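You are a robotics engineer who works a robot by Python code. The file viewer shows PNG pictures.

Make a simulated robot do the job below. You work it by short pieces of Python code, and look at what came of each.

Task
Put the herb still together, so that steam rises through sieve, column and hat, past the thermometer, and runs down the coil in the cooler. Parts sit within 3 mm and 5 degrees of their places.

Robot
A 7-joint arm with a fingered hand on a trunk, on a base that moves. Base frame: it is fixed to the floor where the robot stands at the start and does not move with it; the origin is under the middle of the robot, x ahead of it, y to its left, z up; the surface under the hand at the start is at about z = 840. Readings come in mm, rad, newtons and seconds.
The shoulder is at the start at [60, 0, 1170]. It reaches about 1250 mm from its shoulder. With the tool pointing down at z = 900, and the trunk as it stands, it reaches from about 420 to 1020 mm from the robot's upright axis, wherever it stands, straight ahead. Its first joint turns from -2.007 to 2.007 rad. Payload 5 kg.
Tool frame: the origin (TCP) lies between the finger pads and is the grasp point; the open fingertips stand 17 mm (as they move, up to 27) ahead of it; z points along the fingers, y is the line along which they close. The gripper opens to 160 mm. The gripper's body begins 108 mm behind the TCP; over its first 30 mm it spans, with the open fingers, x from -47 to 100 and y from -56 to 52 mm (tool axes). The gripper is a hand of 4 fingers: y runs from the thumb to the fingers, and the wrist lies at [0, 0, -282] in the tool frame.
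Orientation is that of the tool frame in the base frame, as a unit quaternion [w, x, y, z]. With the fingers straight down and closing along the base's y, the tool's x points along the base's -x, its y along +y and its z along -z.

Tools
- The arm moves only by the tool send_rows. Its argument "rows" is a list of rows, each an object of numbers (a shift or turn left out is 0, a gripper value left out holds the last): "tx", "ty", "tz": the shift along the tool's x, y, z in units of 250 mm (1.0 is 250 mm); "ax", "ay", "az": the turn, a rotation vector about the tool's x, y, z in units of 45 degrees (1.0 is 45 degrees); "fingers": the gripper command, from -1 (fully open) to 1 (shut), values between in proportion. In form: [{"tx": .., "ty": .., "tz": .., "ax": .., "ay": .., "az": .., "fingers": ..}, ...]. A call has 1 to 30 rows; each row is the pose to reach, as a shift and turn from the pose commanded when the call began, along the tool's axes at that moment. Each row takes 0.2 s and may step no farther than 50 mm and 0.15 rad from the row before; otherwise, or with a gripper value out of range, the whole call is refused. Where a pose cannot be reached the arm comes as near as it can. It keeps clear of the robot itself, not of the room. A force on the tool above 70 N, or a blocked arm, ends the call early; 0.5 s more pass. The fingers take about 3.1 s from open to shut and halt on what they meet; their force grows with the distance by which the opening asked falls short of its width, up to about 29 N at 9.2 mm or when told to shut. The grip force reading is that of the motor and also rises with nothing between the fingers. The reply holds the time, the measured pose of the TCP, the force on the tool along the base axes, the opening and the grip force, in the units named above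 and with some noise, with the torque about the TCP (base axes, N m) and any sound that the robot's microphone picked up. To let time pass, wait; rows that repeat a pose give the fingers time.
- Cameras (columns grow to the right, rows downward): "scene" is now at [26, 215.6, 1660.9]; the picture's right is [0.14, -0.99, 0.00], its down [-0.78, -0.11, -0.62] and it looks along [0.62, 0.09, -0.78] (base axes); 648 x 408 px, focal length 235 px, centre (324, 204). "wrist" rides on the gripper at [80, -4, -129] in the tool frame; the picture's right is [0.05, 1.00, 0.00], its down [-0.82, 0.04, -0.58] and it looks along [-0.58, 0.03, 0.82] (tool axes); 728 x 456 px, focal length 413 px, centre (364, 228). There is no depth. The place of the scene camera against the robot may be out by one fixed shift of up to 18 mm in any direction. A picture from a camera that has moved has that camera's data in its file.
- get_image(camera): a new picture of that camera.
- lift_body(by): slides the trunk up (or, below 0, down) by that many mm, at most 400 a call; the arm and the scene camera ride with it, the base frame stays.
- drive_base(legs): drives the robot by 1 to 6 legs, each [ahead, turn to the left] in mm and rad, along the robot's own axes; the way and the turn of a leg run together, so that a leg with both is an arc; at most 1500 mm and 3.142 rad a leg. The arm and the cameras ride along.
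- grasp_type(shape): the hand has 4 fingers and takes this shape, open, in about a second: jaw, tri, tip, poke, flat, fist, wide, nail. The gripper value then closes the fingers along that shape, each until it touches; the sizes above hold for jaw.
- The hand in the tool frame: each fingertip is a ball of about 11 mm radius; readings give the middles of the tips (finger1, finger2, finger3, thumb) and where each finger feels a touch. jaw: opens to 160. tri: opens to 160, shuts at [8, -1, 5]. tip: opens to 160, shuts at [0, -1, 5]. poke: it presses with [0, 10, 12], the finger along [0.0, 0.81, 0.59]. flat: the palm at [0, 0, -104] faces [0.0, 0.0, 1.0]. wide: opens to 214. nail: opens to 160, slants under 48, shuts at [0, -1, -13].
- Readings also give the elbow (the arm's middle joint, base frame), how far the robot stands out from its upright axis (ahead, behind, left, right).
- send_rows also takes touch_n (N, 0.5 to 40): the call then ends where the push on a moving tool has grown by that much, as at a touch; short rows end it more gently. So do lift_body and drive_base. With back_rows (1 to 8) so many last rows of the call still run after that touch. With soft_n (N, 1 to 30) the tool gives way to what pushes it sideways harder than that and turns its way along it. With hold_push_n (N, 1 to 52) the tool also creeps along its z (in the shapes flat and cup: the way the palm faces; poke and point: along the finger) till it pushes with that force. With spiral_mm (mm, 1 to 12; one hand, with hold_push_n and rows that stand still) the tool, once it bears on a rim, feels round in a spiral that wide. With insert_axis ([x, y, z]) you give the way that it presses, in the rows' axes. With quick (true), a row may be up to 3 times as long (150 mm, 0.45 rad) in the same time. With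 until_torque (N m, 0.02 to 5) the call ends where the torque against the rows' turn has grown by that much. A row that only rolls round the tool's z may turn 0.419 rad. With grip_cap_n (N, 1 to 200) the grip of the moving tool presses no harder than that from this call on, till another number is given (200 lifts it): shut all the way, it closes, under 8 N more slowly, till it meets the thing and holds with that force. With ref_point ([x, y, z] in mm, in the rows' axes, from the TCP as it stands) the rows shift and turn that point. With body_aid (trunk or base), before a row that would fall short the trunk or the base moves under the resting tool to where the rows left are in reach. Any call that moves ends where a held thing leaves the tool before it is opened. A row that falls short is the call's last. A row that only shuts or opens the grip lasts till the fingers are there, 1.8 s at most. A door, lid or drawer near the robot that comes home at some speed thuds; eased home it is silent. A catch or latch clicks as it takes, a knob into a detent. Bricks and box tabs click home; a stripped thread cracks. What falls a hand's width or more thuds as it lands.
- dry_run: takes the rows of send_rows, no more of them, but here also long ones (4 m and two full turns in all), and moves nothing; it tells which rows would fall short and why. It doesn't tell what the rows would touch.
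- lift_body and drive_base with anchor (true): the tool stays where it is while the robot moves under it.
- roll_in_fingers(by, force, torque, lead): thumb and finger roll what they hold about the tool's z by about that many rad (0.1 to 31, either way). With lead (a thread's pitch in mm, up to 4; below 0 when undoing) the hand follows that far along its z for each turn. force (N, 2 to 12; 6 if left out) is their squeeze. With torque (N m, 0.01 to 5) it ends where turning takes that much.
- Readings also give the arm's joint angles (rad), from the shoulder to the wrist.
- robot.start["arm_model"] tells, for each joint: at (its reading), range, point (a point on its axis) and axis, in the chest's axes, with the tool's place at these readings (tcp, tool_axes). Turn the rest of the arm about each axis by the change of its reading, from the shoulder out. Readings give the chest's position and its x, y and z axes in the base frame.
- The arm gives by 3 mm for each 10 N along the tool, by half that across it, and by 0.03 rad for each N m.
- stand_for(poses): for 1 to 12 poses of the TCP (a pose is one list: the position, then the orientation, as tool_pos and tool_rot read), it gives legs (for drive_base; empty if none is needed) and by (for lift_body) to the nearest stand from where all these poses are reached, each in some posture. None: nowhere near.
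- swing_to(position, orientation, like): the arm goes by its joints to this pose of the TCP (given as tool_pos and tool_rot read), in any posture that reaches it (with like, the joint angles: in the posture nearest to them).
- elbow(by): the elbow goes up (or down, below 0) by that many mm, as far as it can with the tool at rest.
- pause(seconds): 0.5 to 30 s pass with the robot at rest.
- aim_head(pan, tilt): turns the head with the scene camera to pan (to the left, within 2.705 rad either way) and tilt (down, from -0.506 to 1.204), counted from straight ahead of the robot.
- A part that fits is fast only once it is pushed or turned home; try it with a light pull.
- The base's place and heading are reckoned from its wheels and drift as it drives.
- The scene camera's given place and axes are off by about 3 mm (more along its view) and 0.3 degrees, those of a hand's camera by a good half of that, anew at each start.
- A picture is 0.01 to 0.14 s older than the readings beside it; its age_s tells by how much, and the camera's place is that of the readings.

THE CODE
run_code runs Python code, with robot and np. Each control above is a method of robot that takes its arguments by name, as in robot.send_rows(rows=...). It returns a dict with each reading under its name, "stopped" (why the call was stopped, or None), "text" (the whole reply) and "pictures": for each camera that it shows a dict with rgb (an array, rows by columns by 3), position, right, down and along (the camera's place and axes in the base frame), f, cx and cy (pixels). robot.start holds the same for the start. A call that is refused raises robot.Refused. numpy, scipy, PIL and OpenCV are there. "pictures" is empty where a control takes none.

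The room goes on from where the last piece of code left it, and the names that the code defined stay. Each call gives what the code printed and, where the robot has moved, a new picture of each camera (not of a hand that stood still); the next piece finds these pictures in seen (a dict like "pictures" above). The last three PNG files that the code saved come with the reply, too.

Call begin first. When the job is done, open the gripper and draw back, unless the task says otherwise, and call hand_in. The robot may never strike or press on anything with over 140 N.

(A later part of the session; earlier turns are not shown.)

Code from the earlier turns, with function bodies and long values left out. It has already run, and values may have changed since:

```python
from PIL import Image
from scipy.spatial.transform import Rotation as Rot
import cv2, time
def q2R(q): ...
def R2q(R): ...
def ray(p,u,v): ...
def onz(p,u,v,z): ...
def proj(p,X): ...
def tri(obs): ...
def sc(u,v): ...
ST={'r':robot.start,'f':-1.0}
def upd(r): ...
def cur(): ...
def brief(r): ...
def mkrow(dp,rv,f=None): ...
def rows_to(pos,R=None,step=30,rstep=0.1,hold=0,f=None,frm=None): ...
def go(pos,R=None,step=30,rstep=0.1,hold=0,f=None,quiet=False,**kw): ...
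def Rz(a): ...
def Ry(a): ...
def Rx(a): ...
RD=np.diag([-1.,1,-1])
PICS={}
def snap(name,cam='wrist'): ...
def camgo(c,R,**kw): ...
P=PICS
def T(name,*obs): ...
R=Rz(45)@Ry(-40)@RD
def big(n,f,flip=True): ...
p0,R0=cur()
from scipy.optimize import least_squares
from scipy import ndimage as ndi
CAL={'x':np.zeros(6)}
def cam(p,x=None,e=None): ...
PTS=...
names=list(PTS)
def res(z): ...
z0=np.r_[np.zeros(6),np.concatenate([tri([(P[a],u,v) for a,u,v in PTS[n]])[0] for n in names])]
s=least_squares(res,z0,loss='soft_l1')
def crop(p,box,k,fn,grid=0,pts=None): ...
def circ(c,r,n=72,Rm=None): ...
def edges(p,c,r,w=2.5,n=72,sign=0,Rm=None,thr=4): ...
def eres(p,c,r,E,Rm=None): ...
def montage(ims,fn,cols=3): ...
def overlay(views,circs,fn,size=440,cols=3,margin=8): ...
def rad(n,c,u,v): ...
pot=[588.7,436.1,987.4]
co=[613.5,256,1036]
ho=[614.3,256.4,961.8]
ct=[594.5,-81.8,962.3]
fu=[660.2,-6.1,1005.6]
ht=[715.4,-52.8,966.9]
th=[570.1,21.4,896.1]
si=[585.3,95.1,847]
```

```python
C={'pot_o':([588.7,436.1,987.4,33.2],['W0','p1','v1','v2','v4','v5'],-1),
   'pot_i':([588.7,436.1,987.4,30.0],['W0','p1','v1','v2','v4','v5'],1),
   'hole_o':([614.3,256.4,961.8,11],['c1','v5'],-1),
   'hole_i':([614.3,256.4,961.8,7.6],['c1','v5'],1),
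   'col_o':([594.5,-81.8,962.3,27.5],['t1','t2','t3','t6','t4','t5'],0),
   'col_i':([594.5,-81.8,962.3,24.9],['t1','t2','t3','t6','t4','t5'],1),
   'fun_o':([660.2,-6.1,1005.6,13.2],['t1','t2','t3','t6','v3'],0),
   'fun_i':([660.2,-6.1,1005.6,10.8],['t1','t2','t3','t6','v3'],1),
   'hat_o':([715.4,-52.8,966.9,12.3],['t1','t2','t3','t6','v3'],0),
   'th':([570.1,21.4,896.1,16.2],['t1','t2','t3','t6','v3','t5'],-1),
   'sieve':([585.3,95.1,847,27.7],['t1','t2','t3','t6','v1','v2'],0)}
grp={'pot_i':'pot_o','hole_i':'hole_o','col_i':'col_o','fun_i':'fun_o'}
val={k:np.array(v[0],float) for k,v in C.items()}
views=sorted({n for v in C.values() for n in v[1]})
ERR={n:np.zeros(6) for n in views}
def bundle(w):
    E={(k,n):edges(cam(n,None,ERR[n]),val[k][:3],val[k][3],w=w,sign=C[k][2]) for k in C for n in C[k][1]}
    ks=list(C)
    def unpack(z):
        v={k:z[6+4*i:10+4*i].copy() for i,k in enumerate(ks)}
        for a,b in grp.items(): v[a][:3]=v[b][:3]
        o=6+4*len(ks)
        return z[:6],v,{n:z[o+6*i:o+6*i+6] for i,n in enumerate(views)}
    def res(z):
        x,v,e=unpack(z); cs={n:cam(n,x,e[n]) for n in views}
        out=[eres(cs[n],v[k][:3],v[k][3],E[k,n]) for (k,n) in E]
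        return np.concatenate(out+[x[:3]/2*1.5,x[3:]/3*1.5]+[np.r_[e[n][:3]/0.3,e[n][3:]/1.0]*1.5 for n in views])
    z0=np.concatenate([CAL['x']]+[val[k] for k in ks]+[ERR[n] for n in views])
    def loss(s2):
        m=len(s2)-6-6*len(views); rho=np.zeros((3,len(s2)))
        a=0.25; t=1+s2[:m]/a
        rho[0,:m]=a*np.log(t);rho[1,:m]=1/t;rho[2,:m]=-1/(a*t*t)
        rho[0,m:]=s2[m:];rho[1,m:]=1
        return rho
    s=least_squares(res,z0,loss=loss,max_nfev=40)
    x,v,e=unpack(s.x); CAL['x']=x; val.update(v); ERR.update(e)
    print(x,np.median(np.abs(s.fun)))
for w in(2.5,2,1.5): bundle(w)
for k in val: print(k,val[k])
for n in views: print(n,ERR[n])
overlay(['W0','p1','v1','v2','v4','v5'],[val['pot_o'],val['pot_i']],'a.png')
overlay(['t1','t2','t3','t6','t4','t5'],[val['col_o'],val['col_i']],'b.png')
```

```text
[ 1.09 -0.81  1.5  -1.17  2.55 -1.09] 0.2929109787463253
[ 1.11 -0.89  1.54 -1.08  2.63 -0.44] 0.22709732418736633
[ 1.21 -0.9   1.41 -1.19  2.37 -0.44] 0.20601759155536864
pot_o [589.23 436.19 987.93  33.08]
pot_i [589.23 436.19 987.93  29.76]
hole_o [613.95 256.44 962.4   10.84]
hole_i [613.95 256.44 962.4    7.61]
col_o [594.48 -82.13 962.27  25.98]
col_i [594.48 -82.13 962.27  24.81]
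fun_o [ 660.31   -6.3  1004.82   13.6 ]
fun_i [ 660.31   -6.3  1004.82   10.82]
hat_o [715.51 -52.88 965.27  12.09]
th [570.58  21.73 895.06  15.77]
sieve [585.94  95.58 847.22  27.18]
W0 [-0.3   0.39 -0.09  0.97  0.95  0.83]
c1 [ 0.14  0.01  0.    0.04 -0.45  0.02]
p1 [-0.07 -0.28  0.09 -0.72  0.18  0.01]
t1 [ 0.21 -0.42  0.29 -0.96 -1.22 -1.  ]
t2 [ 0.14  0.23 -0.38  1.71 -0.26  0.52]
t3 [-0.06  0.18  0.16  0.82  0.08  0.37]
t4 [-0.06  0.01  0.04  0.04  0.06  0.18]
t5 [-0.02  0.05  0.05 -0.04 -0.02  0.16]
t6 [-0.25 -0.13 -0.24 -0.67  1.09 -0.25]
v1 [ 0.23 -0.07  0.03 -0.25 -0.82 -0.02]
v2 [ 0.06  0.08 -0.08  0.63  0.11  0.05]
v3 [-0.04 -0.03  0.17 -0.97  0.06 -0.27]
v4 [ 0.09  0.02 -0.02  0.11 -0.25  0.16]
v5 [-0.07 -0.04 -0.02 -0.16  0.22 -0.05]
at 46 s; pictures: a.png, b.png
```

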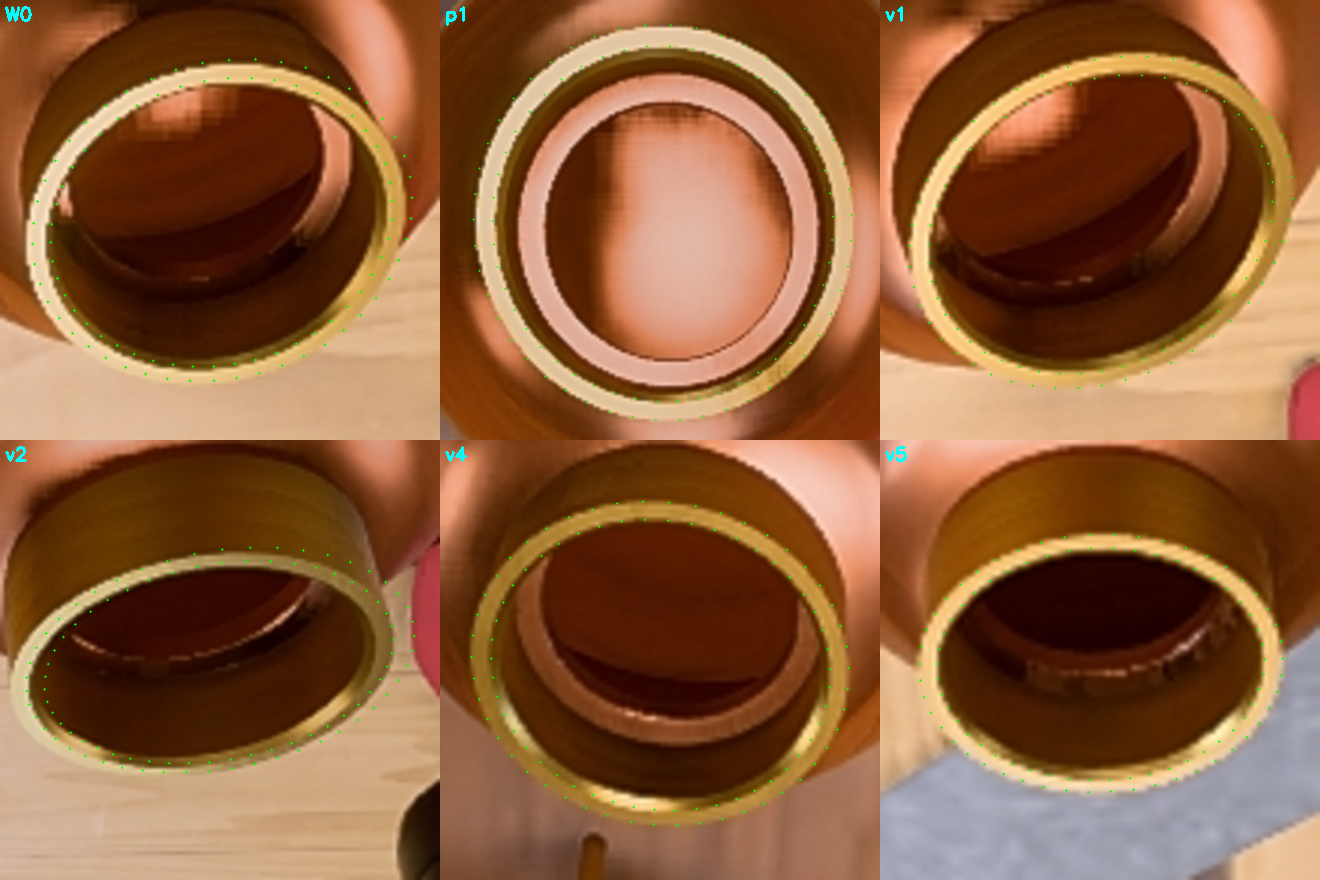

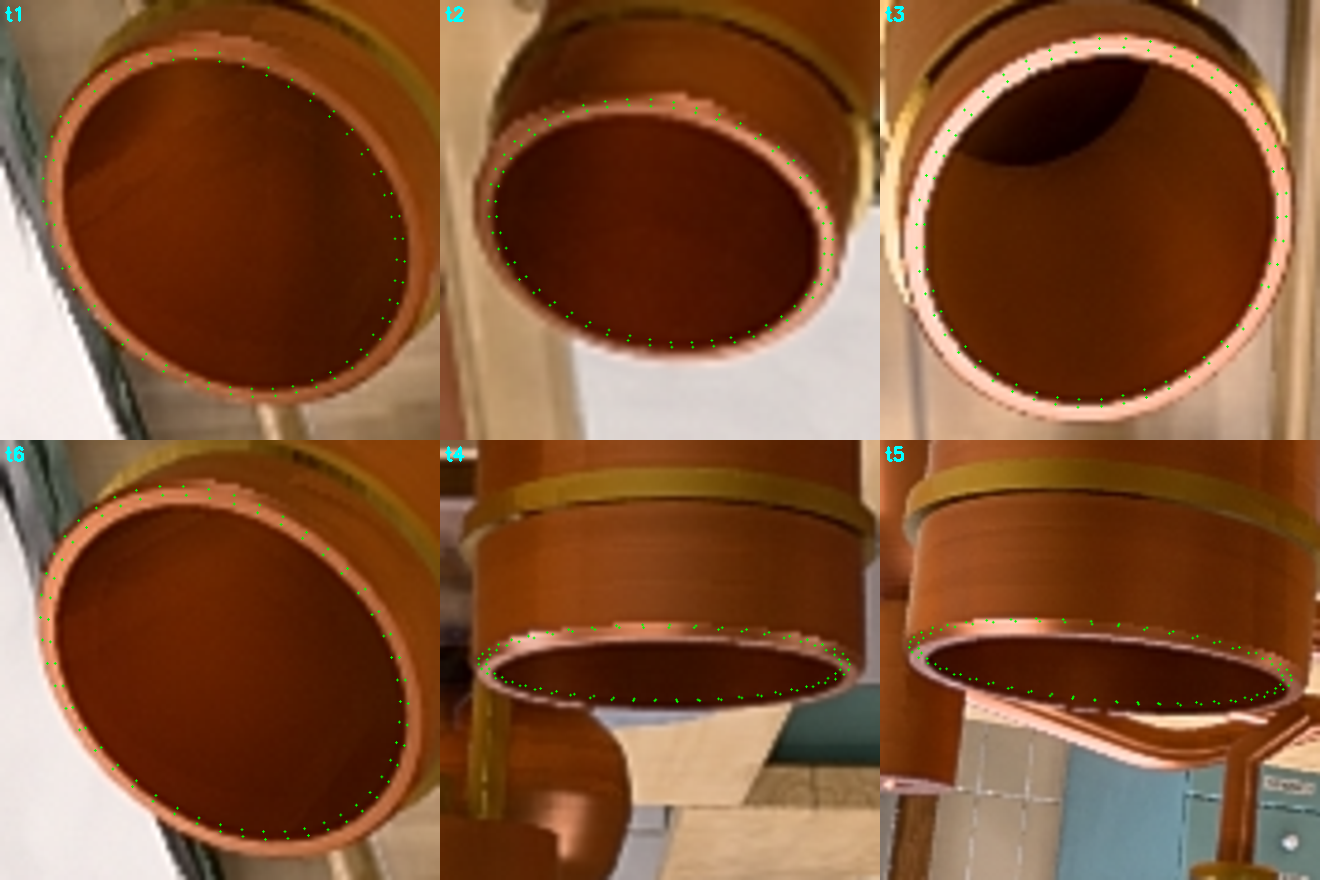

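```python
np.set_printoptions(precision=4, suppress=True, linewidth=160)
for i in range(5):
    r=robot.get_image(camera='wrist'); p=r['pictures']['wrist']
    print(p['position'],p['right'],p['along'],r.get('tool_pos'),r.get('tool_rot'),p['age_s'])
print(r['text'])
np.set_printoptions(precision=2, suppress=True, linewidth=160)
def proj(p,X):
    X=np.array(X,float)-np.array(p['position']); z=X@np.array(p['along'])
    a=(X@np.array(p['right']))/z; b=(X@np.array(p['down']))/z
    k=1+p.get('k1',0)*np.minimum(a*a+b*b,2)
    return np.stack([p['cx']+p['f']*a*k, p['cy']+p['f']*b*k],-1)
def ray(p,u,v):
    a0=(u-p['cx'])/p['f'];b0=(v-p['cy'])/p['f'];a,b=a0,b0
    for _ in range(5):
        k=1+p.get('k1',0)*(a*a+b*b);a,b=a0/k,b0/k
    d=np.array(p['along'])+np.array(p['right'])*a+np.array(p['down'])*b
    return np.array(p['position'],float), d/np.linalg.norm(d)
def cam(p,x=None,e=None):
    if isinstance(p,str): p=PICS[p]
    if x is None: x=CAL['x']
    if p['f']<300: x=np.zeros(8)
    Rc=np.stack([p['right'],p['down'],p['along']],1).astype(float)
    U,_,Vt=np.linalg.svd(Rc); Rc=U@Vt
    pos=np.array(p['position'],float)+Rc@x[:3]
    Rc=Rc@Rot.from_rotvec(x[3:6]/1000).as_matrix()
    if e is not None:
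        pos=pos+e[:3]; Rc=Rot.from_rotvec(e[3:6]/1000).as_matrix()@Rc
    q=dict(p); q.update(position=pos,right=Rc[:,0],down=Rc[:,1],along=Rc[:,2],f=p['f']*(1+x[6]/1000),k1=x[7]/1000); return q
CAL['x']=np.r_[CAL['x'][:6],0,0]
C['col_o']=(C['col_o'][0],C['col_o'][1],-1); val['col_o'][3]=27.3
def bundle(w,pr=np.array([2,2,2,3,3,3,5,20.])):
    E={(k,n):edges(cam(n,None,ERR[n]),val[k][:3],val[k][3],w=w,sign=C[k][2]) for k in C for n in C[k][1]}
    ks=list(C)
    def unpack(z):
        v={k:z[8+4*i:12+4*i].copy() for i,k in enumerate(ks)}
        for a,b in grp.items(): v[a][:3]=v[b][:3]
        o=8+4*len(ks)
        return z[:8],v,{n:z[o+6*i:o+6*i+6] for i,n in enumerate(views)}
    def res(z):
        x,v,e=unpack(z); cs={n:cam(n,x,e[n]) for n in views}
        out=[eres(cs[n],v[k][:3],v[k][3],E[k,n]) for (k,n) in E]
        return np.concatenate(out+[x/pr*1.5]+[np.r_[e[n][:3]/0.3,e[n][3:]/1.0]*1.5 for n in views])
    z0=np.concatenate([CAL['x']]+[val[k] for k in ks]+[ERR[n] for n in views])
    def loss(s2):
        m=len(s2)-8-6*len(views); rho=np.zeros((3,len(s2)))
        a=0.25; t=1+s2[:m]/a
        rho[0,:m]=a*np.log(t);rho[1,:m]=1/t;rho[2,:m]=0
        rho[0,m:]=s2[m:];rho[1,m:]=1
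        return rho
    s=least_squares(res,z0,loss=loss,max_nfev=30)
    x,v,e=unpack(s.x); CAL['x']=x; val.update(v); ERR.update(e)
    print(x,np.median(np.abs(s.fun)),s.cost)
for w in(3,2,1.5): bundle(w)
for k in val: print(k,val[k])
for n in views: print(n,ERR[n])
```

```text
[ 490.9   54.6 1259.7] [-0.0478  0.9989 -0.0001] [ 0.5793  0.0276 -0.8147] None None 0.123
[ 490.9   54.6 1259.7] [-0.0478  0.9989 -0.0001] [ 0.5793  0.0276 -0.8147] None None 0.123
[ 490.9   54.6 1259.7] [-0.0478  0.9989 -0.0001] [ 0.5793  0.0276 -0.8147] None None 0.123
[ 490.9   54.6 1259.7] [-0.0478  0.9989 -0.0001] [ 0.5793  0.0276 -0.8147] None None 0.123
[ 490.9   54.6 1259.7] [-0.0478  0.9989 -0.0001] [ 0.5793  0.0276 -0.8147] None None 0.123
taken
[ 1.16 -0.73  0.64 -1.29  2.29 -0.44  1.06  1.35] 0.20457105798308634 277.86116327402453
[ 1.18 -0.58  0.21 -1.28  2.07  0.18  0.98  2.37] 0.18211629797745915 192.17272818411044
[ 1.2  -0.66  0.3  -1.41  2.02  0.1   0.87  2.34] 0.17786758617657014 169.15544747489344
pot_o [589.27 436.17 988.74  33.08]
pot_i [589.27 436.17 988.74  29.77]
hole_o [613.96 256.35 963.15  10.84]
hole_i [613.96 256.35 963.15   7.61]
col_o [594.39 -81.2  964.2   26.95]
col_i [594.39 -81.2  964.2   24.76]
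fun_o [ 660.06   -6.44 1005.46   13.61]
fun_i [ 660.06   -6.44 1005.46   10.83]
hat_o [715.24 -53.06 965.9   12.08]
th [570.32  21.67 895.61  15.78]
sieve [585.74  95.55 847.72  27.21]
W0 [-0.31  0.45 -0.04  1.15  0.84  0.94]
c1 [ 0.1   0.01  0.    0.03 -0.34  0.01]
p1 [-0.07 -0.25  0.08 -0.66  0.2   0.01]
t1 [ 0.16 -0.44  0.3  -1.02 -0.96 -0.91]
t2 [ 0.12  0.19 -0.35  1.52 -0.15  0.49]
t3 [-0.26  0.24  0.13  0.75  0.63  0.47]
t4 [ 0.26  0.04  0.04  0.12 -0.16 -0.8 ]
t5 [-0.05  0.02 -0.03 -0.07  0.14  0.11]
t6 [-0.31 -0.12 -0.23 -0.59  1.34 -0.34]
v1 [ 0.28 -0.05  0.06 -0.09 -0.94 -0.21]
v2 [ 0.04  0.02 -0.18  0.21  0.29  0.21]
v3 [-0.03 -0.04  0.19 -1.11 -0.   -0.22]
v4 [ 0.17 -0.05  0.01 -0.17 -0.48  0.3 ]
v5 [-0.1  -0.02  0.01 -0.02  0.33  0.11]
at 46 s; pictures: none, as the robot has not moved
```

```python
def camE(n): return cam(n,None,ERR.get(n))
def zr(n,c,u,v):
    # closest approach of the ray to the vertical axis through c -> (radius, z)
    o,d=ray(camE(n),u,v); t=((np.array(c[:2])-o[:2])@d[:2])/(d[:2]@d[:2]); X=o+t*d
    return round(float(np.linalg.norm(X[:2]-np.array(c[:2]))),1),round(float(X[2]),1)
def zat(n,c,r,u,v,far=False):
    o,d=ray(camE(n),u,v); w=o[:2]-np.array(c[:2]); A=d[:2]@d[:2];B=2*w@d[:2];Cc=w@w-r*r
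    t=(-B+(1 if far else -1)*np.sqrt(B*B-4*A*Cc))/(2*A); return round(float(o[2]+t*d[2]),1)
pot=val['pot_o']
for z in(960,964,968,972):
    X=[onz(camE('p1'),u,102,z) for u in(295.5,395,304.5,386.5)]
    print(z,np.linalg.norm(X[0]-X[1])/2,np.linalg.norm(X[2]-X[3])/2)
crop('v4',(270,140,370,240),10,'a.png',grid=10)
crop('t4',(185,65,470,330),4,'b.png',grid=10)
crop('t5',(265,80,500,340),4,'c.png',grid=10)
for i in range(3):
    r=robot.pause(seconds=0.5); print(r['tool_pos'],r['tool_rot'],r['joint angles'])
upd(r);
```

```text
960 29.542766528701982 24.347533202947414
964 29.08285184093159 23.968496658751942
968 28.622937153161196 23.589460114556474
972 28.163022465390835 23.210423570361026
[570.3, 58.3, 1130.3] [0.002, 0.002, 1.0, 0.0] [0.967, 0.414, 1.306, 2.065, -0.476, 1.014, -0.988]
[570.2, 58.3, 1130.3] [0.002, 0.002, 1.0, 0.0] [0.967, 0.414, 1.306, 2.065, -0.476, 1.014, -0.988]
[570.3, 58.3, 1130.3] [0.002, 0.002, 1.0, 0.0] [0.967, 0.414, 1.306, 2.065, -0.476, 1.014, -0.988]
at 48 s; pictures: scene, wrist, a.png, b.png, c.png
```

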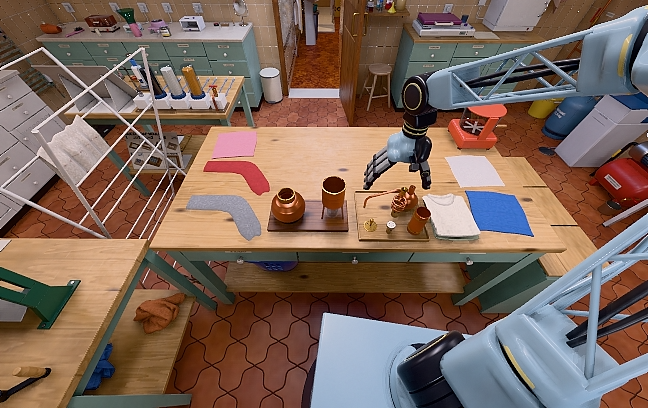

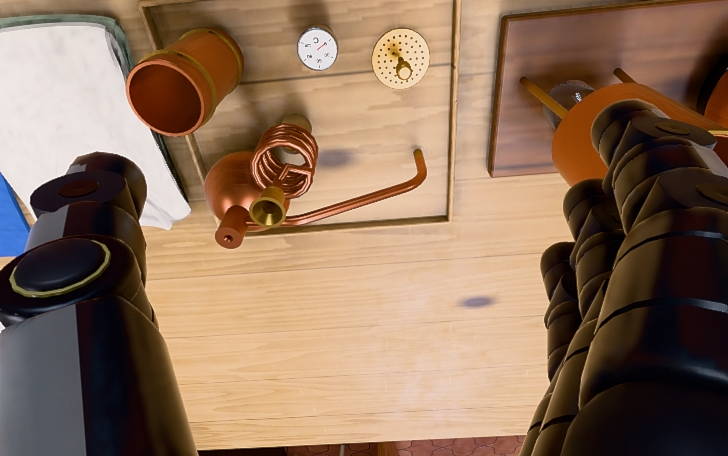

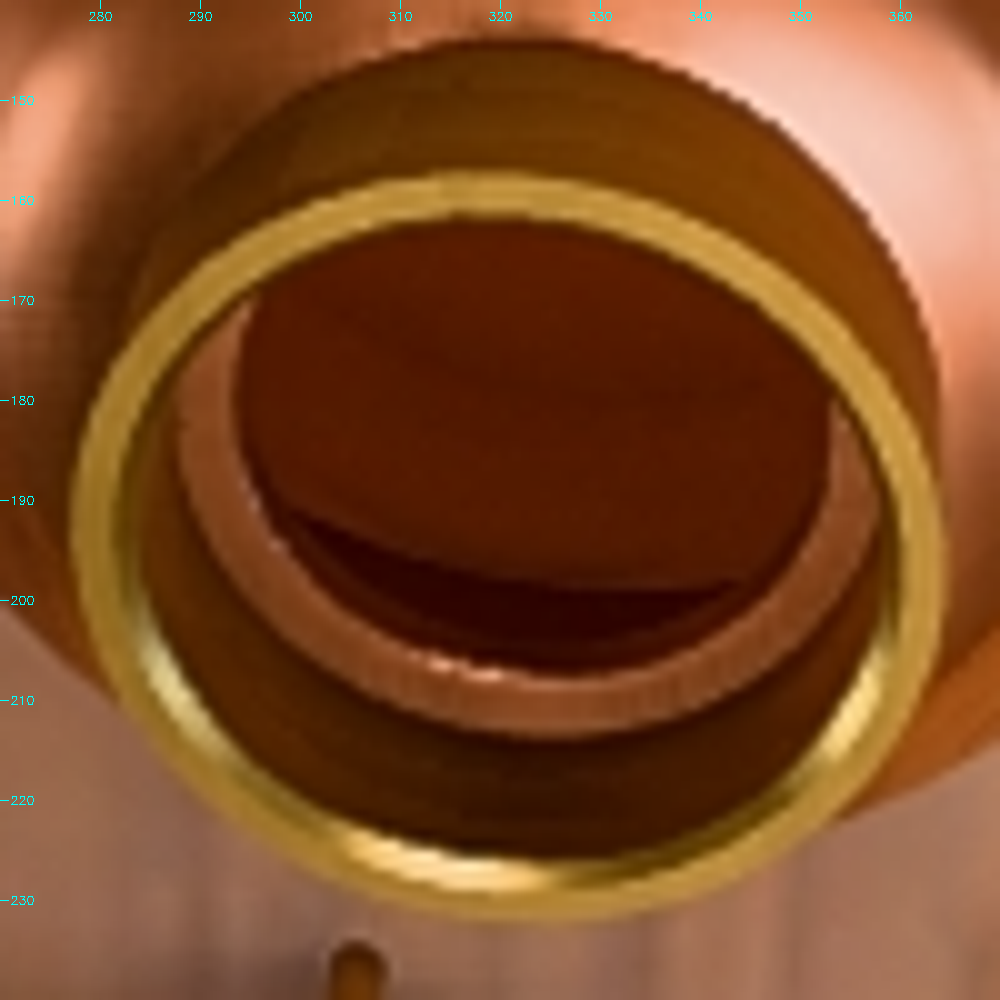

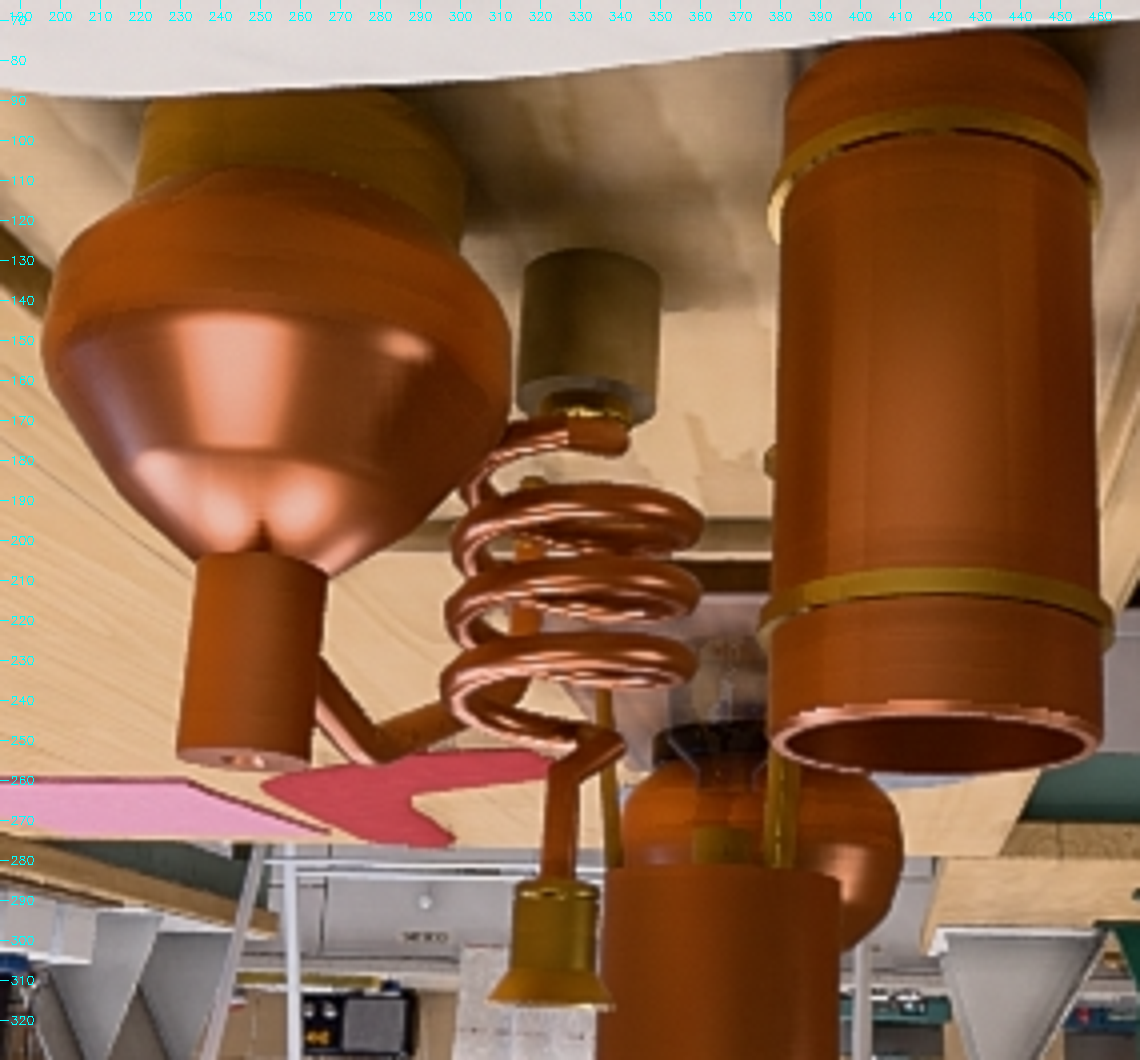

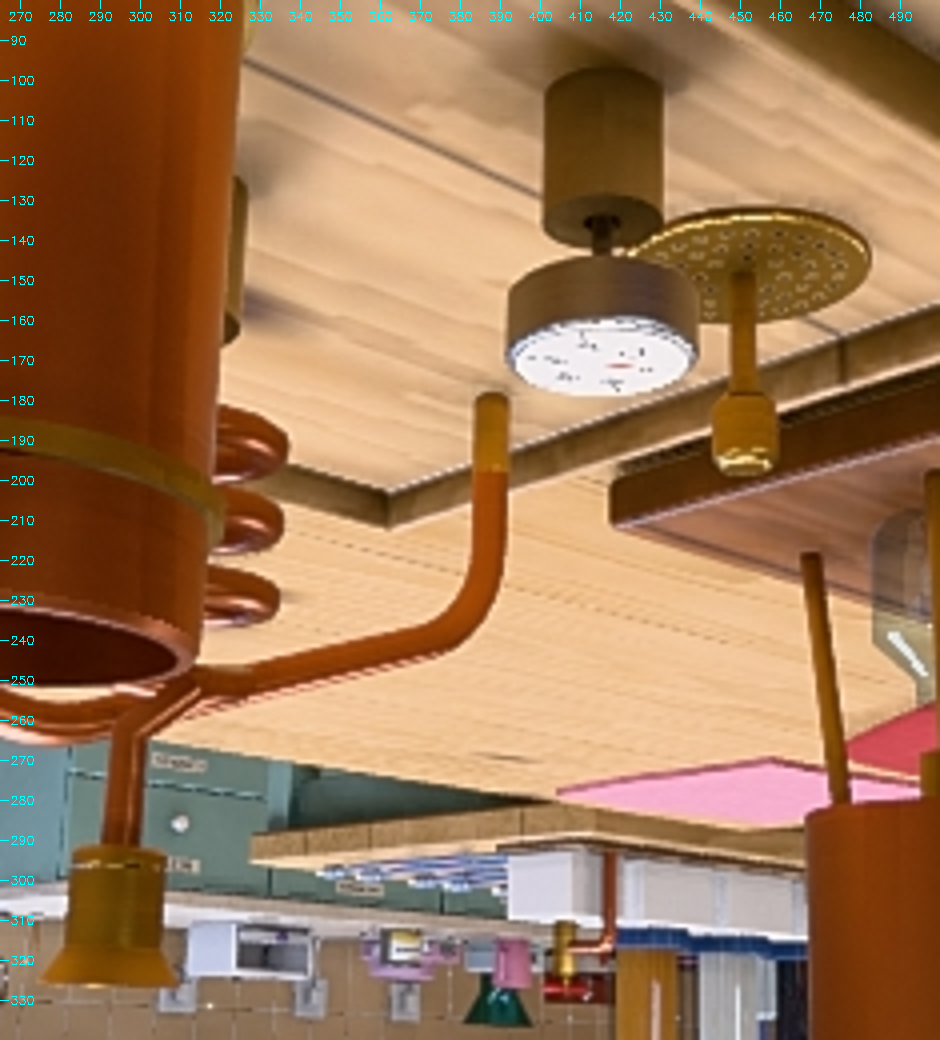

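```python
print('ledge z',zat('v4',pot,28.7,326,214,far=True),zat('v4',pot,23.7,326,207.7,far=True))
si=val['sieve'];th=val['th'];fu=val['fun_o'];ht=val['hat_o'];col=val['col_o']
print('sieve knob',zr('t5',si,443,184),zr('t5',si,459.7,184),zr('t5',si,443,194),zr('t5',si,460,194),'top',zr('t5',si,451.5,195.5),'bot',zr('t5',si,445,180.5),'stem',zr('t5',si,448,165),zr('t5',si,454,165),'disc',zr('t5',si,483,145))
print('thermo',zr('t5',th,392,157),zr('t5',th,439.8,158),zr('t5',th,391.5,168),zr('t5',th,440,168),'stem',zr('t5',th,413,140),zr('t5',th,418,140),'holder',zr('t5',th,400.5,135.5),zr('t5',th,431,135.5),zr('t5',th,401,104))
print('  z near',zat('t5',th,16.3,416,143.7),zat('t5',th,16.3,416,159.5),zat('t5',th,11,416,129),zat('t5',th,11,416,97))
print('funnel t5',zr('t5',fu,275,325),zr('t5',fu,309.7,326),zr('t5',fu,281.5,316),zr('t5',fu,305.5,316.5),zr('t5',fu,282.5,293),zr('t5',fu,306.5,293),'pipe',zr('t5',fu,291.5,280),zr('t5',fu,300.3,280),zr('t5',fu,297,263))
print('coil t4',zr('t4',fu,297.5,200),zr('t4',fu,361,196),zr('t4',fu,295,239),zr('t4',fu,359.5,231),'plug',zr('t4',fu,320,168),zr('t4',fu,342.5,168),'holder',zr('t4',fu,314,166),zr('t4',fu,349,166),zr('t4',fu,316,134),zr('t4',fu,350.5,134))
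print('hat t4',zr('t4',ht,229,254),zr('t4',ht,262.5,255),zr('t4',ht,233.5,207),zr('t4',ht,267,209),zr('t4',ht,195,153),zr('t4',ht,312.7,158),zr('t4',ht,219,110),zr('t4',ht,301,116),'pipe',zr('t4',ht,265,235))
print('col t4',zr('t4',col,379.5,160),zr('t4',col,458.5,160),'bands',zr('t4',col,375,225),zr('t4',col,463.5,222),zat('t4',col,29,420,207),zat('t4',col,29,420,213),zat('t4',col,29,420,91.5),zat('t4',col,29,420,97),zat('t5',col,27.5,278,14))
X,res=tri([(camE('t5'),388,180),(camE('t1'),437.5,155),(camE('t2'),378.5,76),(camE('v2'),126,141),(camE('t6'),418,153)]);print('spout',X,res)
X,res=tri([(camE('t5'),387.7,198),(camE('t3'),314,240)]);print('spout brass top',X,res)
print(zr('t5',[678,123],383.5,190),zr('t5',[678,123],392.3,190))
print('cooler t5',zr('t5',val['hole_o'],467,283),zr('t5',val['hole_o'],469,368),zr('t5',val['hole_o'],496,269),zr('t4',val['hole_o'],358,273),zr('t4',val['hole_o'],372,273))
crop('t5',(140,80,260,290),5,'a.png',grid=10)
crop('t5',(455,180,560,385),5,'b.png',grid=10)
```

```text
ledge z 968.6 966.6
sieve knob (7.2, 879.9) (6.9, 880.4) (7.3, 889.0) (7.0, 889.5) top (0.2, 890.6) bot (5.5, 876.7) stem (2.7, 862.3) (2.4, 862.5) disc (27.3, 846.1)
thermo (16.8, 885.8) (16.8, 887.0) (17.0, 894.2) (16.9, 894.6) stem (2.0, 872.3) (1.5, 872.4) holder (11.0, 868.8) (10.8, 869.3) (11.1, 843.2)
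  z near 883.2 894.7 869.5 844.5
funnel t5 (12.4, 1004.7) (12.8, 1004.4) (8.3, 998.1) (9.2, 997.6) (9.0, 981.3) (8.7, 980.4) pipe (3.2, 971.3) (3.3, 970.9) (0.1, 958.1)
coil t4 (26.5, 908.5) (28.2, 901.2) (26.1, 942.8) (28.0, 932.8) plug (9.1, 876.9) (10.8, 875.4) holder (14.5, 875.5) (16.5, 873.2) (14.7, 844.4) (16.5, 841.8)
hat t4 (10.7, 966.2) (12.5, 964.9) (11.4, 931.2) (12.5, 929.9) (42.3, 895.7) (43.6, 886.0) (30.2, 856.9) (32.0, 850.0) pipe (12.9, 949.9)
col t4 (27.2, 898.7) (27.8, 900.0) bands (29.1, 946.5) (30.0, 944.5) 942.1 945.9 862.2 866.3 845.3
spout [680.26 123.05 846.29] [array([0.1, 0.5]), array([0.8, 0.4]), array([-0.5,  1.9]), array([ 2.1, -0.4]), array([-0.8, -0.6])]
spout brass top [680.38 121.12 865.88] [array([-1.3, -0.7]), array([0.7, 1.1])]
(6.4, 857.8) (3.1, 857.6)
cooler t5 (42.2, 945.8) (42.4, 1040.2) (9.2, 929.2) (11.8, 929.9) (8.8, 929.2)
at 48 s; pictures: a.png, b.png
```

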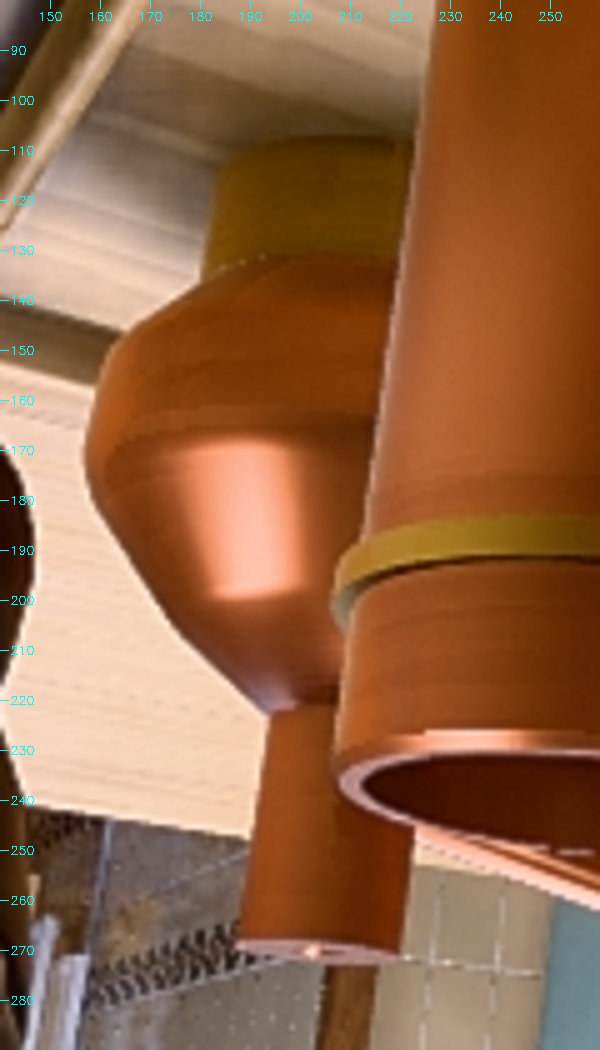

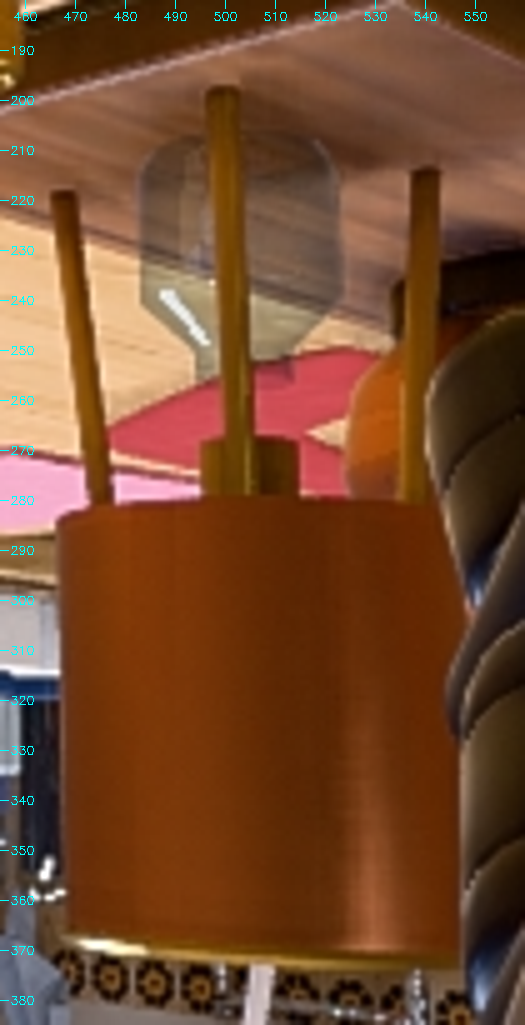

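```python
def grip(f,n=1,**kw):
    r=upd(robot.send_rows(rows=[{'fingers':float(f)}]*n,**kw)); return r
ims=[]
for sh in['tri','tip']:
    r=upd(robot.grasp_type(shape=sh)); print(sh,r['finger_gap'],r['fingertips'])
    for f in(0,0.3,0.5,0.7,0.85):
        r=grip(f,2); print(f,r['finger_gap'],r['fingertips'],r['finger_force'])
        if f in(0.3,0.85): ims.append(snap(f'{sh}{f}')['rgb']); 
    ims.append(np.array(Image.fromarray(snap('s'+sh,'scene')['rgb']).crop((340,100,485,191)).resize((728,456),Image.BICUBIC)))
montage(ims,'a.png',cols=3)
```

```text
tri 160.0 [[30.0, 89.7, 5.9], [-0.3, 90.1, 6.5], [-29.7, 119.1, -10.4], [0.1, -92.6, 4.6]]
0 79.5 [[30.6, 49.3, 6.0], [0.4, 50.6, 5.7], [-30.5, 124.2, -13.7], [0.4, -52.9, 4.6]] 0.0
0.3 55.2 [[29.9, 38.4, 5.6], [0.4, 38.0, 6.0], [-30.1, 125.3, -14.9], [0.2, -40.0, 4.3]] 0.0
0.5 39.8 [[30.1, 30.0, 5.9], [-0.7, 30.4, 5.2], [-30.2, 123.9, -14.3], [0.3, -33.3, 4.4]] 0.0
0.7 24.7 [[30.5, 21.7, 5.9], [-0.3, 22.2, 5.6], [-29.9, 124.8, -15.0], [-0.4, -24.1, 4.8]] 0.1
0.85 13.6 [[30.5, 17.3, 6.0], [-0.6, 15.8, 5.7], [-30.0, 124.1, -14.7], [-0.4, -18.3, 3.7]] 0.1
tip 160.0 [[30.3, 118.6, -9.0], [-0.7, 89.5, 6.9], [-29.4, 125.3, -14.8], [0.4, -87.7, 6.1]]
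0 80.3 [[30.4, 122.8, -13.2], [-0.4, 49.5, 6.2], [-29.4, 125.3, -14.8], [0.1, -54.2, 4.0]] 0.0
0.3 55.7 [[30.3, 124.1, -14.3], [-0.5, 38.8, 6.2], [-29.4, 125.3, -14.8], [0.0, -40.3, 4.2]] 0.1
0.5 40.8 [[30.2, 121.0, -10.8], [0.0, 30.7, 6.1], [-30.2, 122.7, -13.4], [-1.0, -32.8, 3.3]] 0.1
0.7 23.2 [[30.1, 125.0, -14.8], [-0.2, 21.3, 5.1], [-30.0, 126.2, -14.5], [-0.2, -23.8, 3.0]] 0.0
0.85 12.8 [[30.1, 125.0, -14.8], [0.3, 16.0, 6.4], [-30.0, 126.2, -14.5], [-0.2, -18.4, 3.3]] 0.0
at 67 s; pictures: scene, wrist
```

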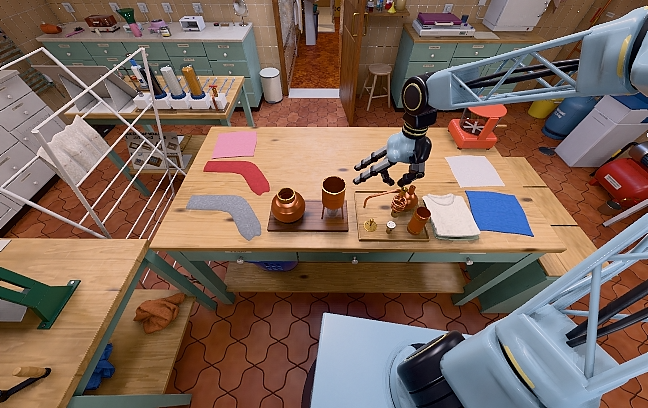

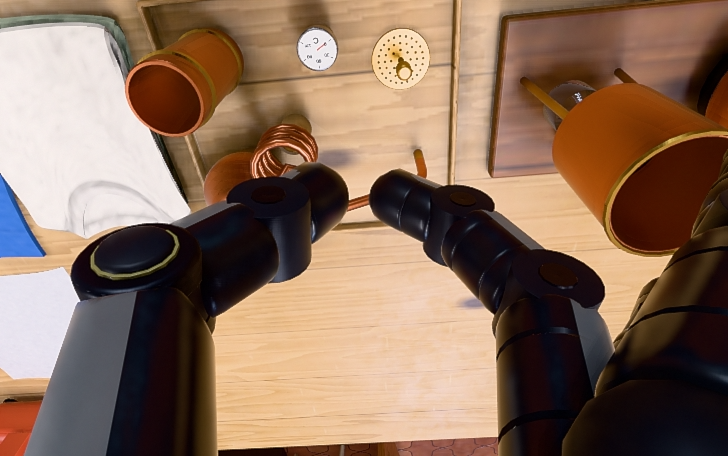

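View /workdir/runs/start0/a.png

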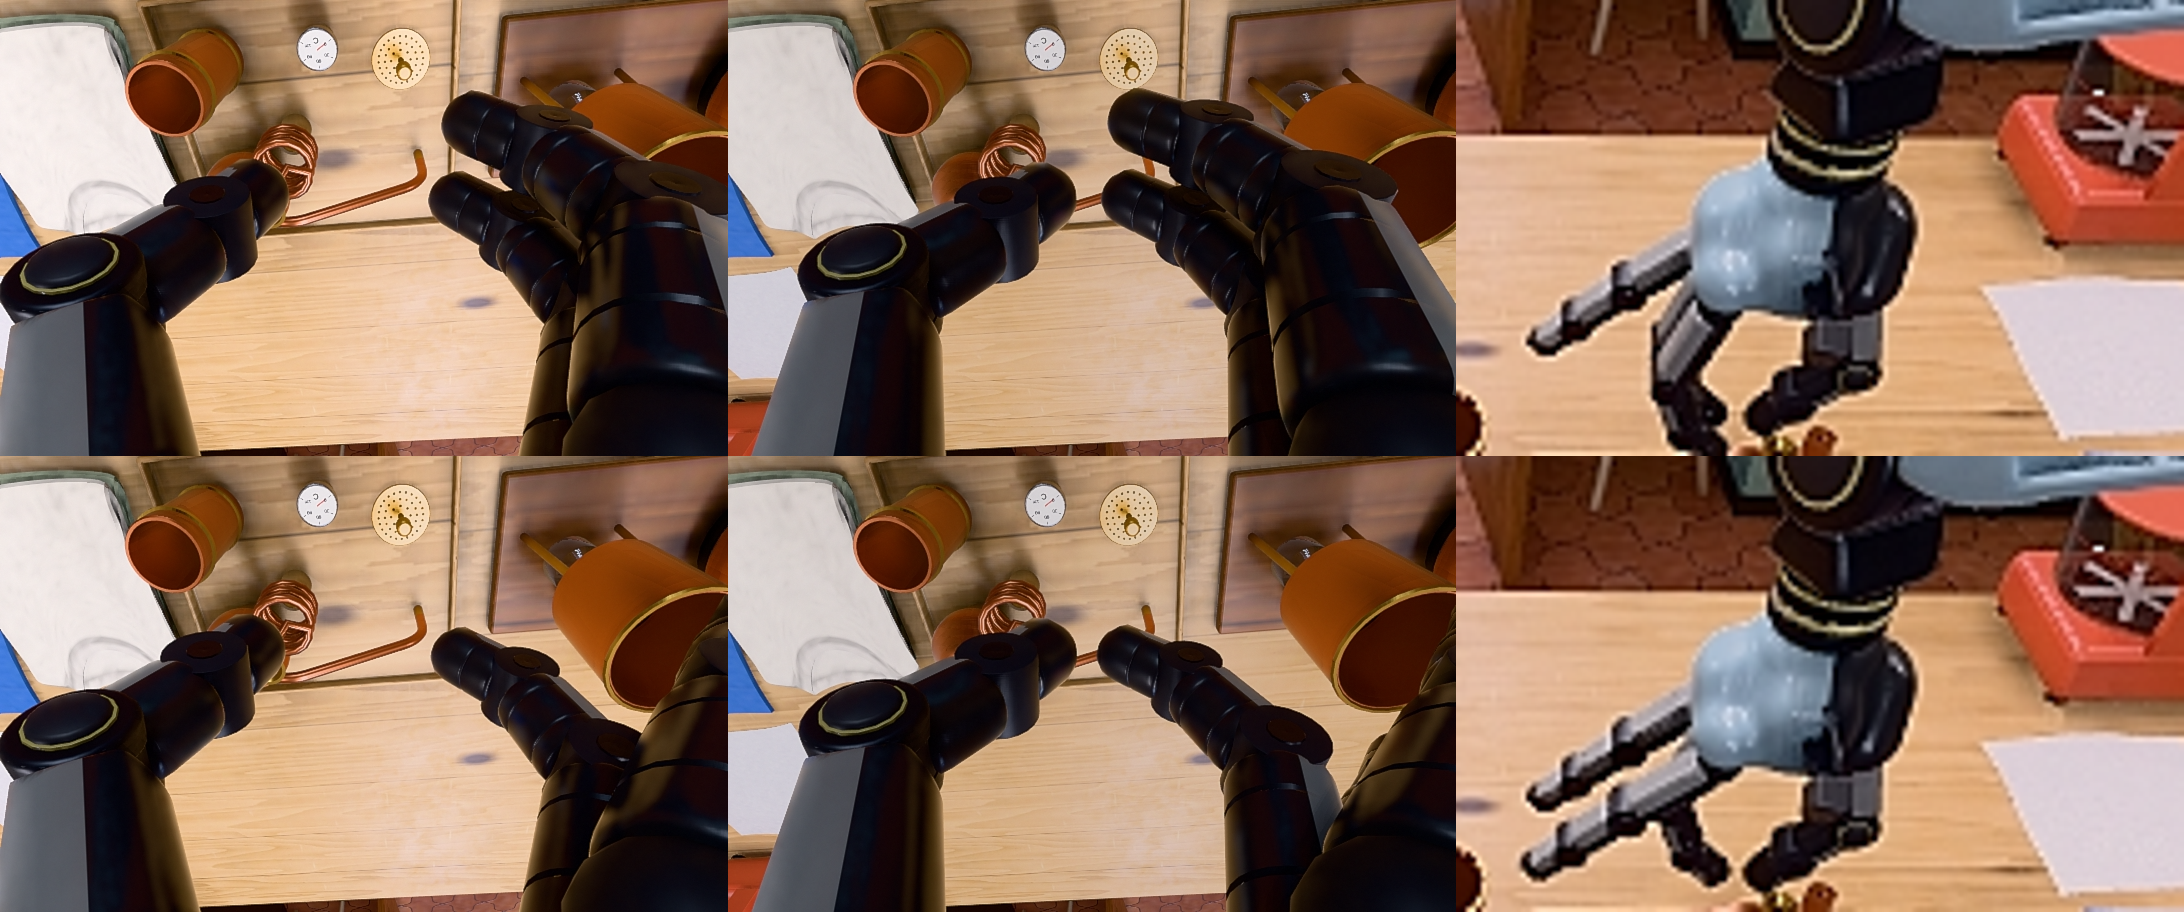

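```python
def goto(pos,R=None,tol=0.35,it=3,quiet=False,**kw):
    if R is None: R=cur()[1]
    r=go(pos,R,quiet=True,hold=1,**kw)
    for i in range(it):
        if r['stopped']: break
        p,Rc=cur()
        if np.linalg.norm(p-pos)<tol and np.linalg.norm(Rot.from_matrix(Rc.T@R).as_rotvec())<0.004: break
        r=go(pos,R,quiet=True,hold=2,**kw)
    if not quiet: brief(r)
    return r
def look(name):
    upd(robot.pause(seconds=0.5)); p=snap(name); p['tips']=np.array(ST['r']['fingertips']); return p
def gapf(g): return 1-g/80
def tipsw(p):
    t,R=p['tool']; return t+p['tips']@R.T
def sphere_pts(p,c,r):
    d=c-p['position']; L=np.linalg.norm(d); d/=L; a=np.cross(d,p['right']);a/=np.linalg.norm(a);b=np.cross(d,a)
    t=np.arange(40)*2*np.pi/40; rr=r*np.sqrt(1-(r/L)**2); cc=c-d*r*r/L
    return proj(p,cc+rr*(np.cos(t)[:,None]*a+np.sin(t)[:,None]*b))
R90=Rz(90)@RD
grip(gapf(36),2)
go([585,100,1130],R90,quiet=True)
goto([585.7,100,1060],R90); p=look('s1'); q=cam('s1')
pts=np.concatenate([sphere_pts(q,c,11) for c in tipsw(p)[[1,3]]]+[proj(q,circ(si[:3],27.2)),proj(q,circ([si[0],si[1],889.5],7.1,24))])
crop('s1',(230,0,500,260),4,'a.png',grid=20,pts=pts)
```

```text
t 74.7 pos [587.7, 99.3, 1059.0] rot [0.001, 0.708, -0.706, 0.002] F [-0.5, -0.1, 0.1] T [0.01, -0.01, 0.04] gap 37.1 ff 0.1 stop None
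    mean force : [-0.14, -0.04, 0.16]
    joints allow a turn about the tool's z of : [5.934, -1.047]
at 75 s; pictures: scene, wrist, a.png
```

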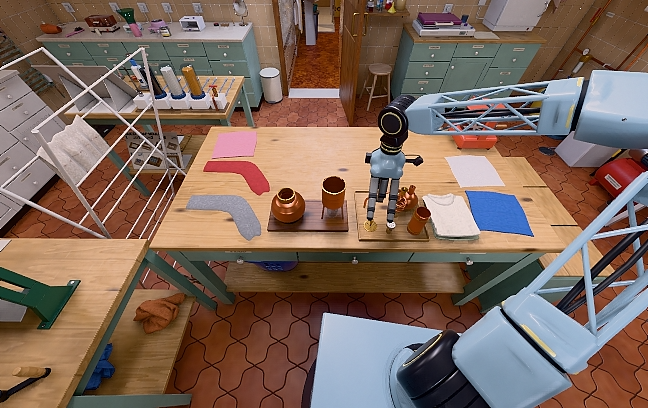

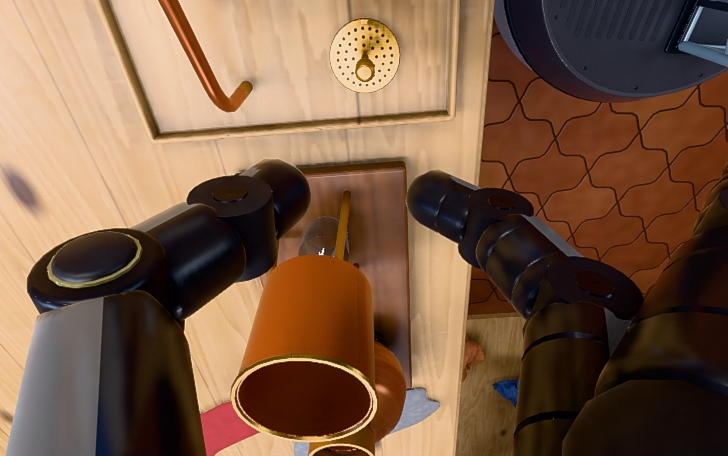

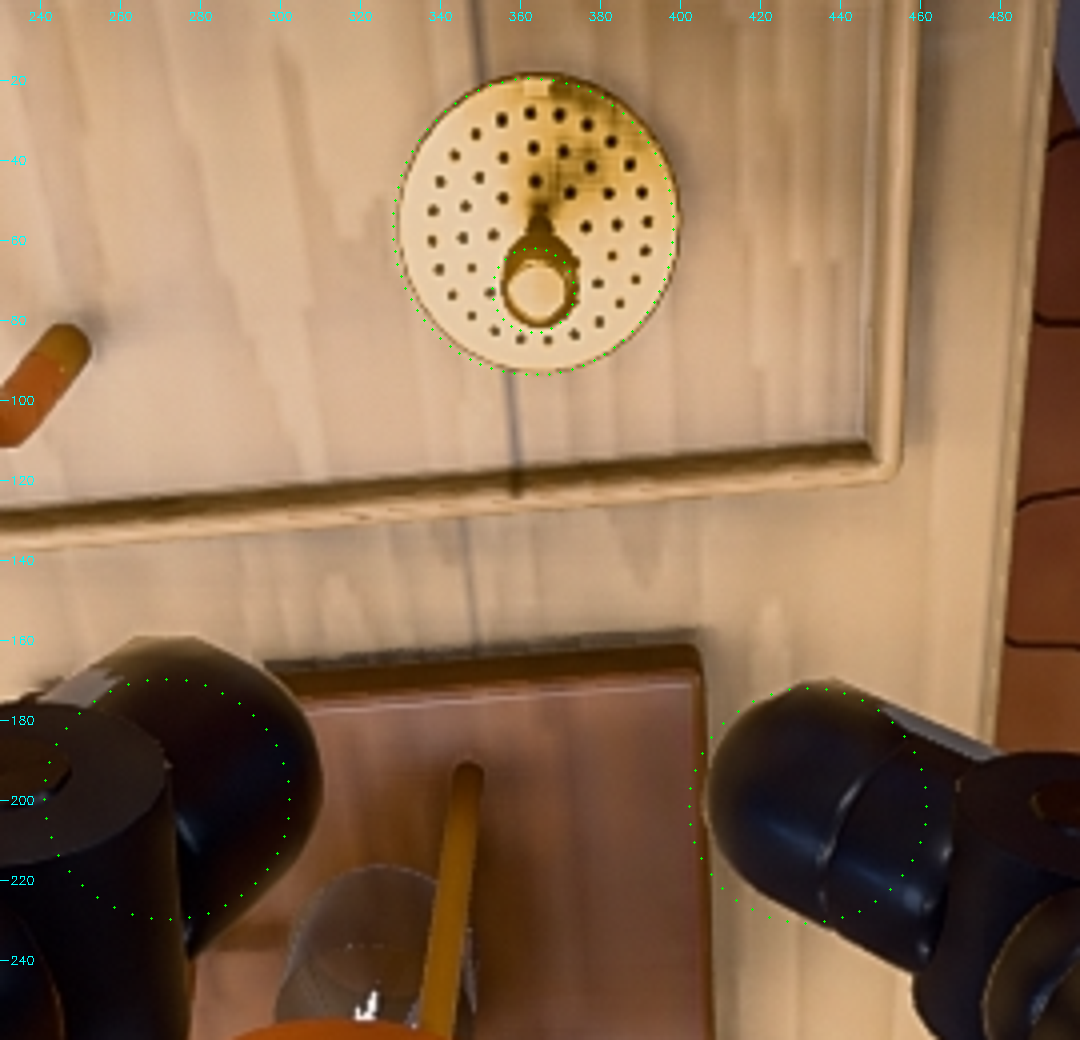

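```python
tgt=np.array([585.7,100,1060])
def err(tgt,R):
    p,Rc=cur(); return p-tgt, Rot.from_matrix(Rc@R.T).as_rotvec()*1000
print(err(tgt,R90),ST['r']['joint angles'])
for i in range(4):
    r=go(tgt,R90,quiet=True,hold=1); print(i,err(tgt,R90),r['joint angles'],r['chest position'])
    r=upd(robot.pause(seconds=0.5)); print('  ',err(tgt,R90))
for d in([1,0,0],[1,0,0],[1,0,0],[-1,0,0],[-1,0,0],[-1,0,0],[0,1,0],[0,1,0],[0,-1,0],[0,-1,0]):
    r=upd(robot.send_rows(rows=[mkrow(R90.T@np.array(d,float),[0,0,0])]*2)); print(d,err(tgt,R90))
```

```text
(array([ 1.9, -0.5, -1. ]), array([-4.24, -1.41,  2.83])) [0.855, 0.826, 1.45, 2.077, -0.929, 1.157, -2.112]
0 (array([-0.5,  0.2, -0.4]), array([-1.41, -1.41, -2.83])) [0.86, 0.824, 1.454, 2.082, -0.925, 1.15, -2.105] [0.1, -0.4, 1169.7]
   (array([-0.6,  0.2, -0.5]), array([-0.  , -2.83, -2.83]))
1 (array([-0.6,  0.2,  0.8]), array([-0.  , -2.83, -2.83])) [0.859, 0.824, 1.452, 2.079, -0.925, 1.154, -2.108] [0.1, -0.3, 1169.7]
   (array([-0.7,  0.2,  0.8]), array([-0.  , -2.83, -2.83]))
2 (array([-0.3,  0.2,  0.3]), array([-0.  , -2.83, -2.83])) [0.859, 0.824, 1.45, 2.079, -0.925, 1.152, -2.108] [-0.1, -0.3, 1169.7]
   (array([-0.3,  0.1, -1.1]), array([-0.  , -2.83, -2.83]))
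3 (array([1.6, 0. , 0.5]), array([-1.41,  7.07,  7.07])) [0.855, 0.829, 1.452, 2.072, -0.92, 1.164, -2.121] [0.2, -0.3, 1169.7]
   (array([1.5, 0.2, 0.5]), array([-1.41,  7.07,  7.07]))
[1, 0, 0] (array([2.1, 0.2, 0.9]), array([-1.41,  7.07,  7.07]))
[1, 0, 0] (array([2.5, 1. , 0.4]), array([-1.41,  9.89,  7.07]))
[1, 0, 0] (array([3. , 0.8, 0.3]), array([-1.41,  9.89,  7.07]))
[-1, 0, 0] (array([2.9, 0.8, 0.3]), array([-1.41,  7.07,  7.07]))
[-1, 0, 0] (array([1.7, 0.1, 0.9]), array([-1.41,  7.07,  7.07]))
[-1, 0, 0] (array([0.1, 0.2, 1.5]), array([-1.41,  7.07,  7.07]))
[0, 1, 0] (array([0.9, 0.9, 2.9]), array([-1.41,  7.07,  7.07]))
[0, 1, 0] (array([1. , 1.9, 0.6]), array([-1.41,  7.07,  7.07]))
[0, -1, 0] (array([1. , 1.7, 0.6]), array([-1.41,  7.07,  7.07]))
[0, -1, 0] (array([0.1, 1.3, 1.7]), array([-1.41,  7.07,  7.07]))
at 85 s; pictures: scene, wrist
```

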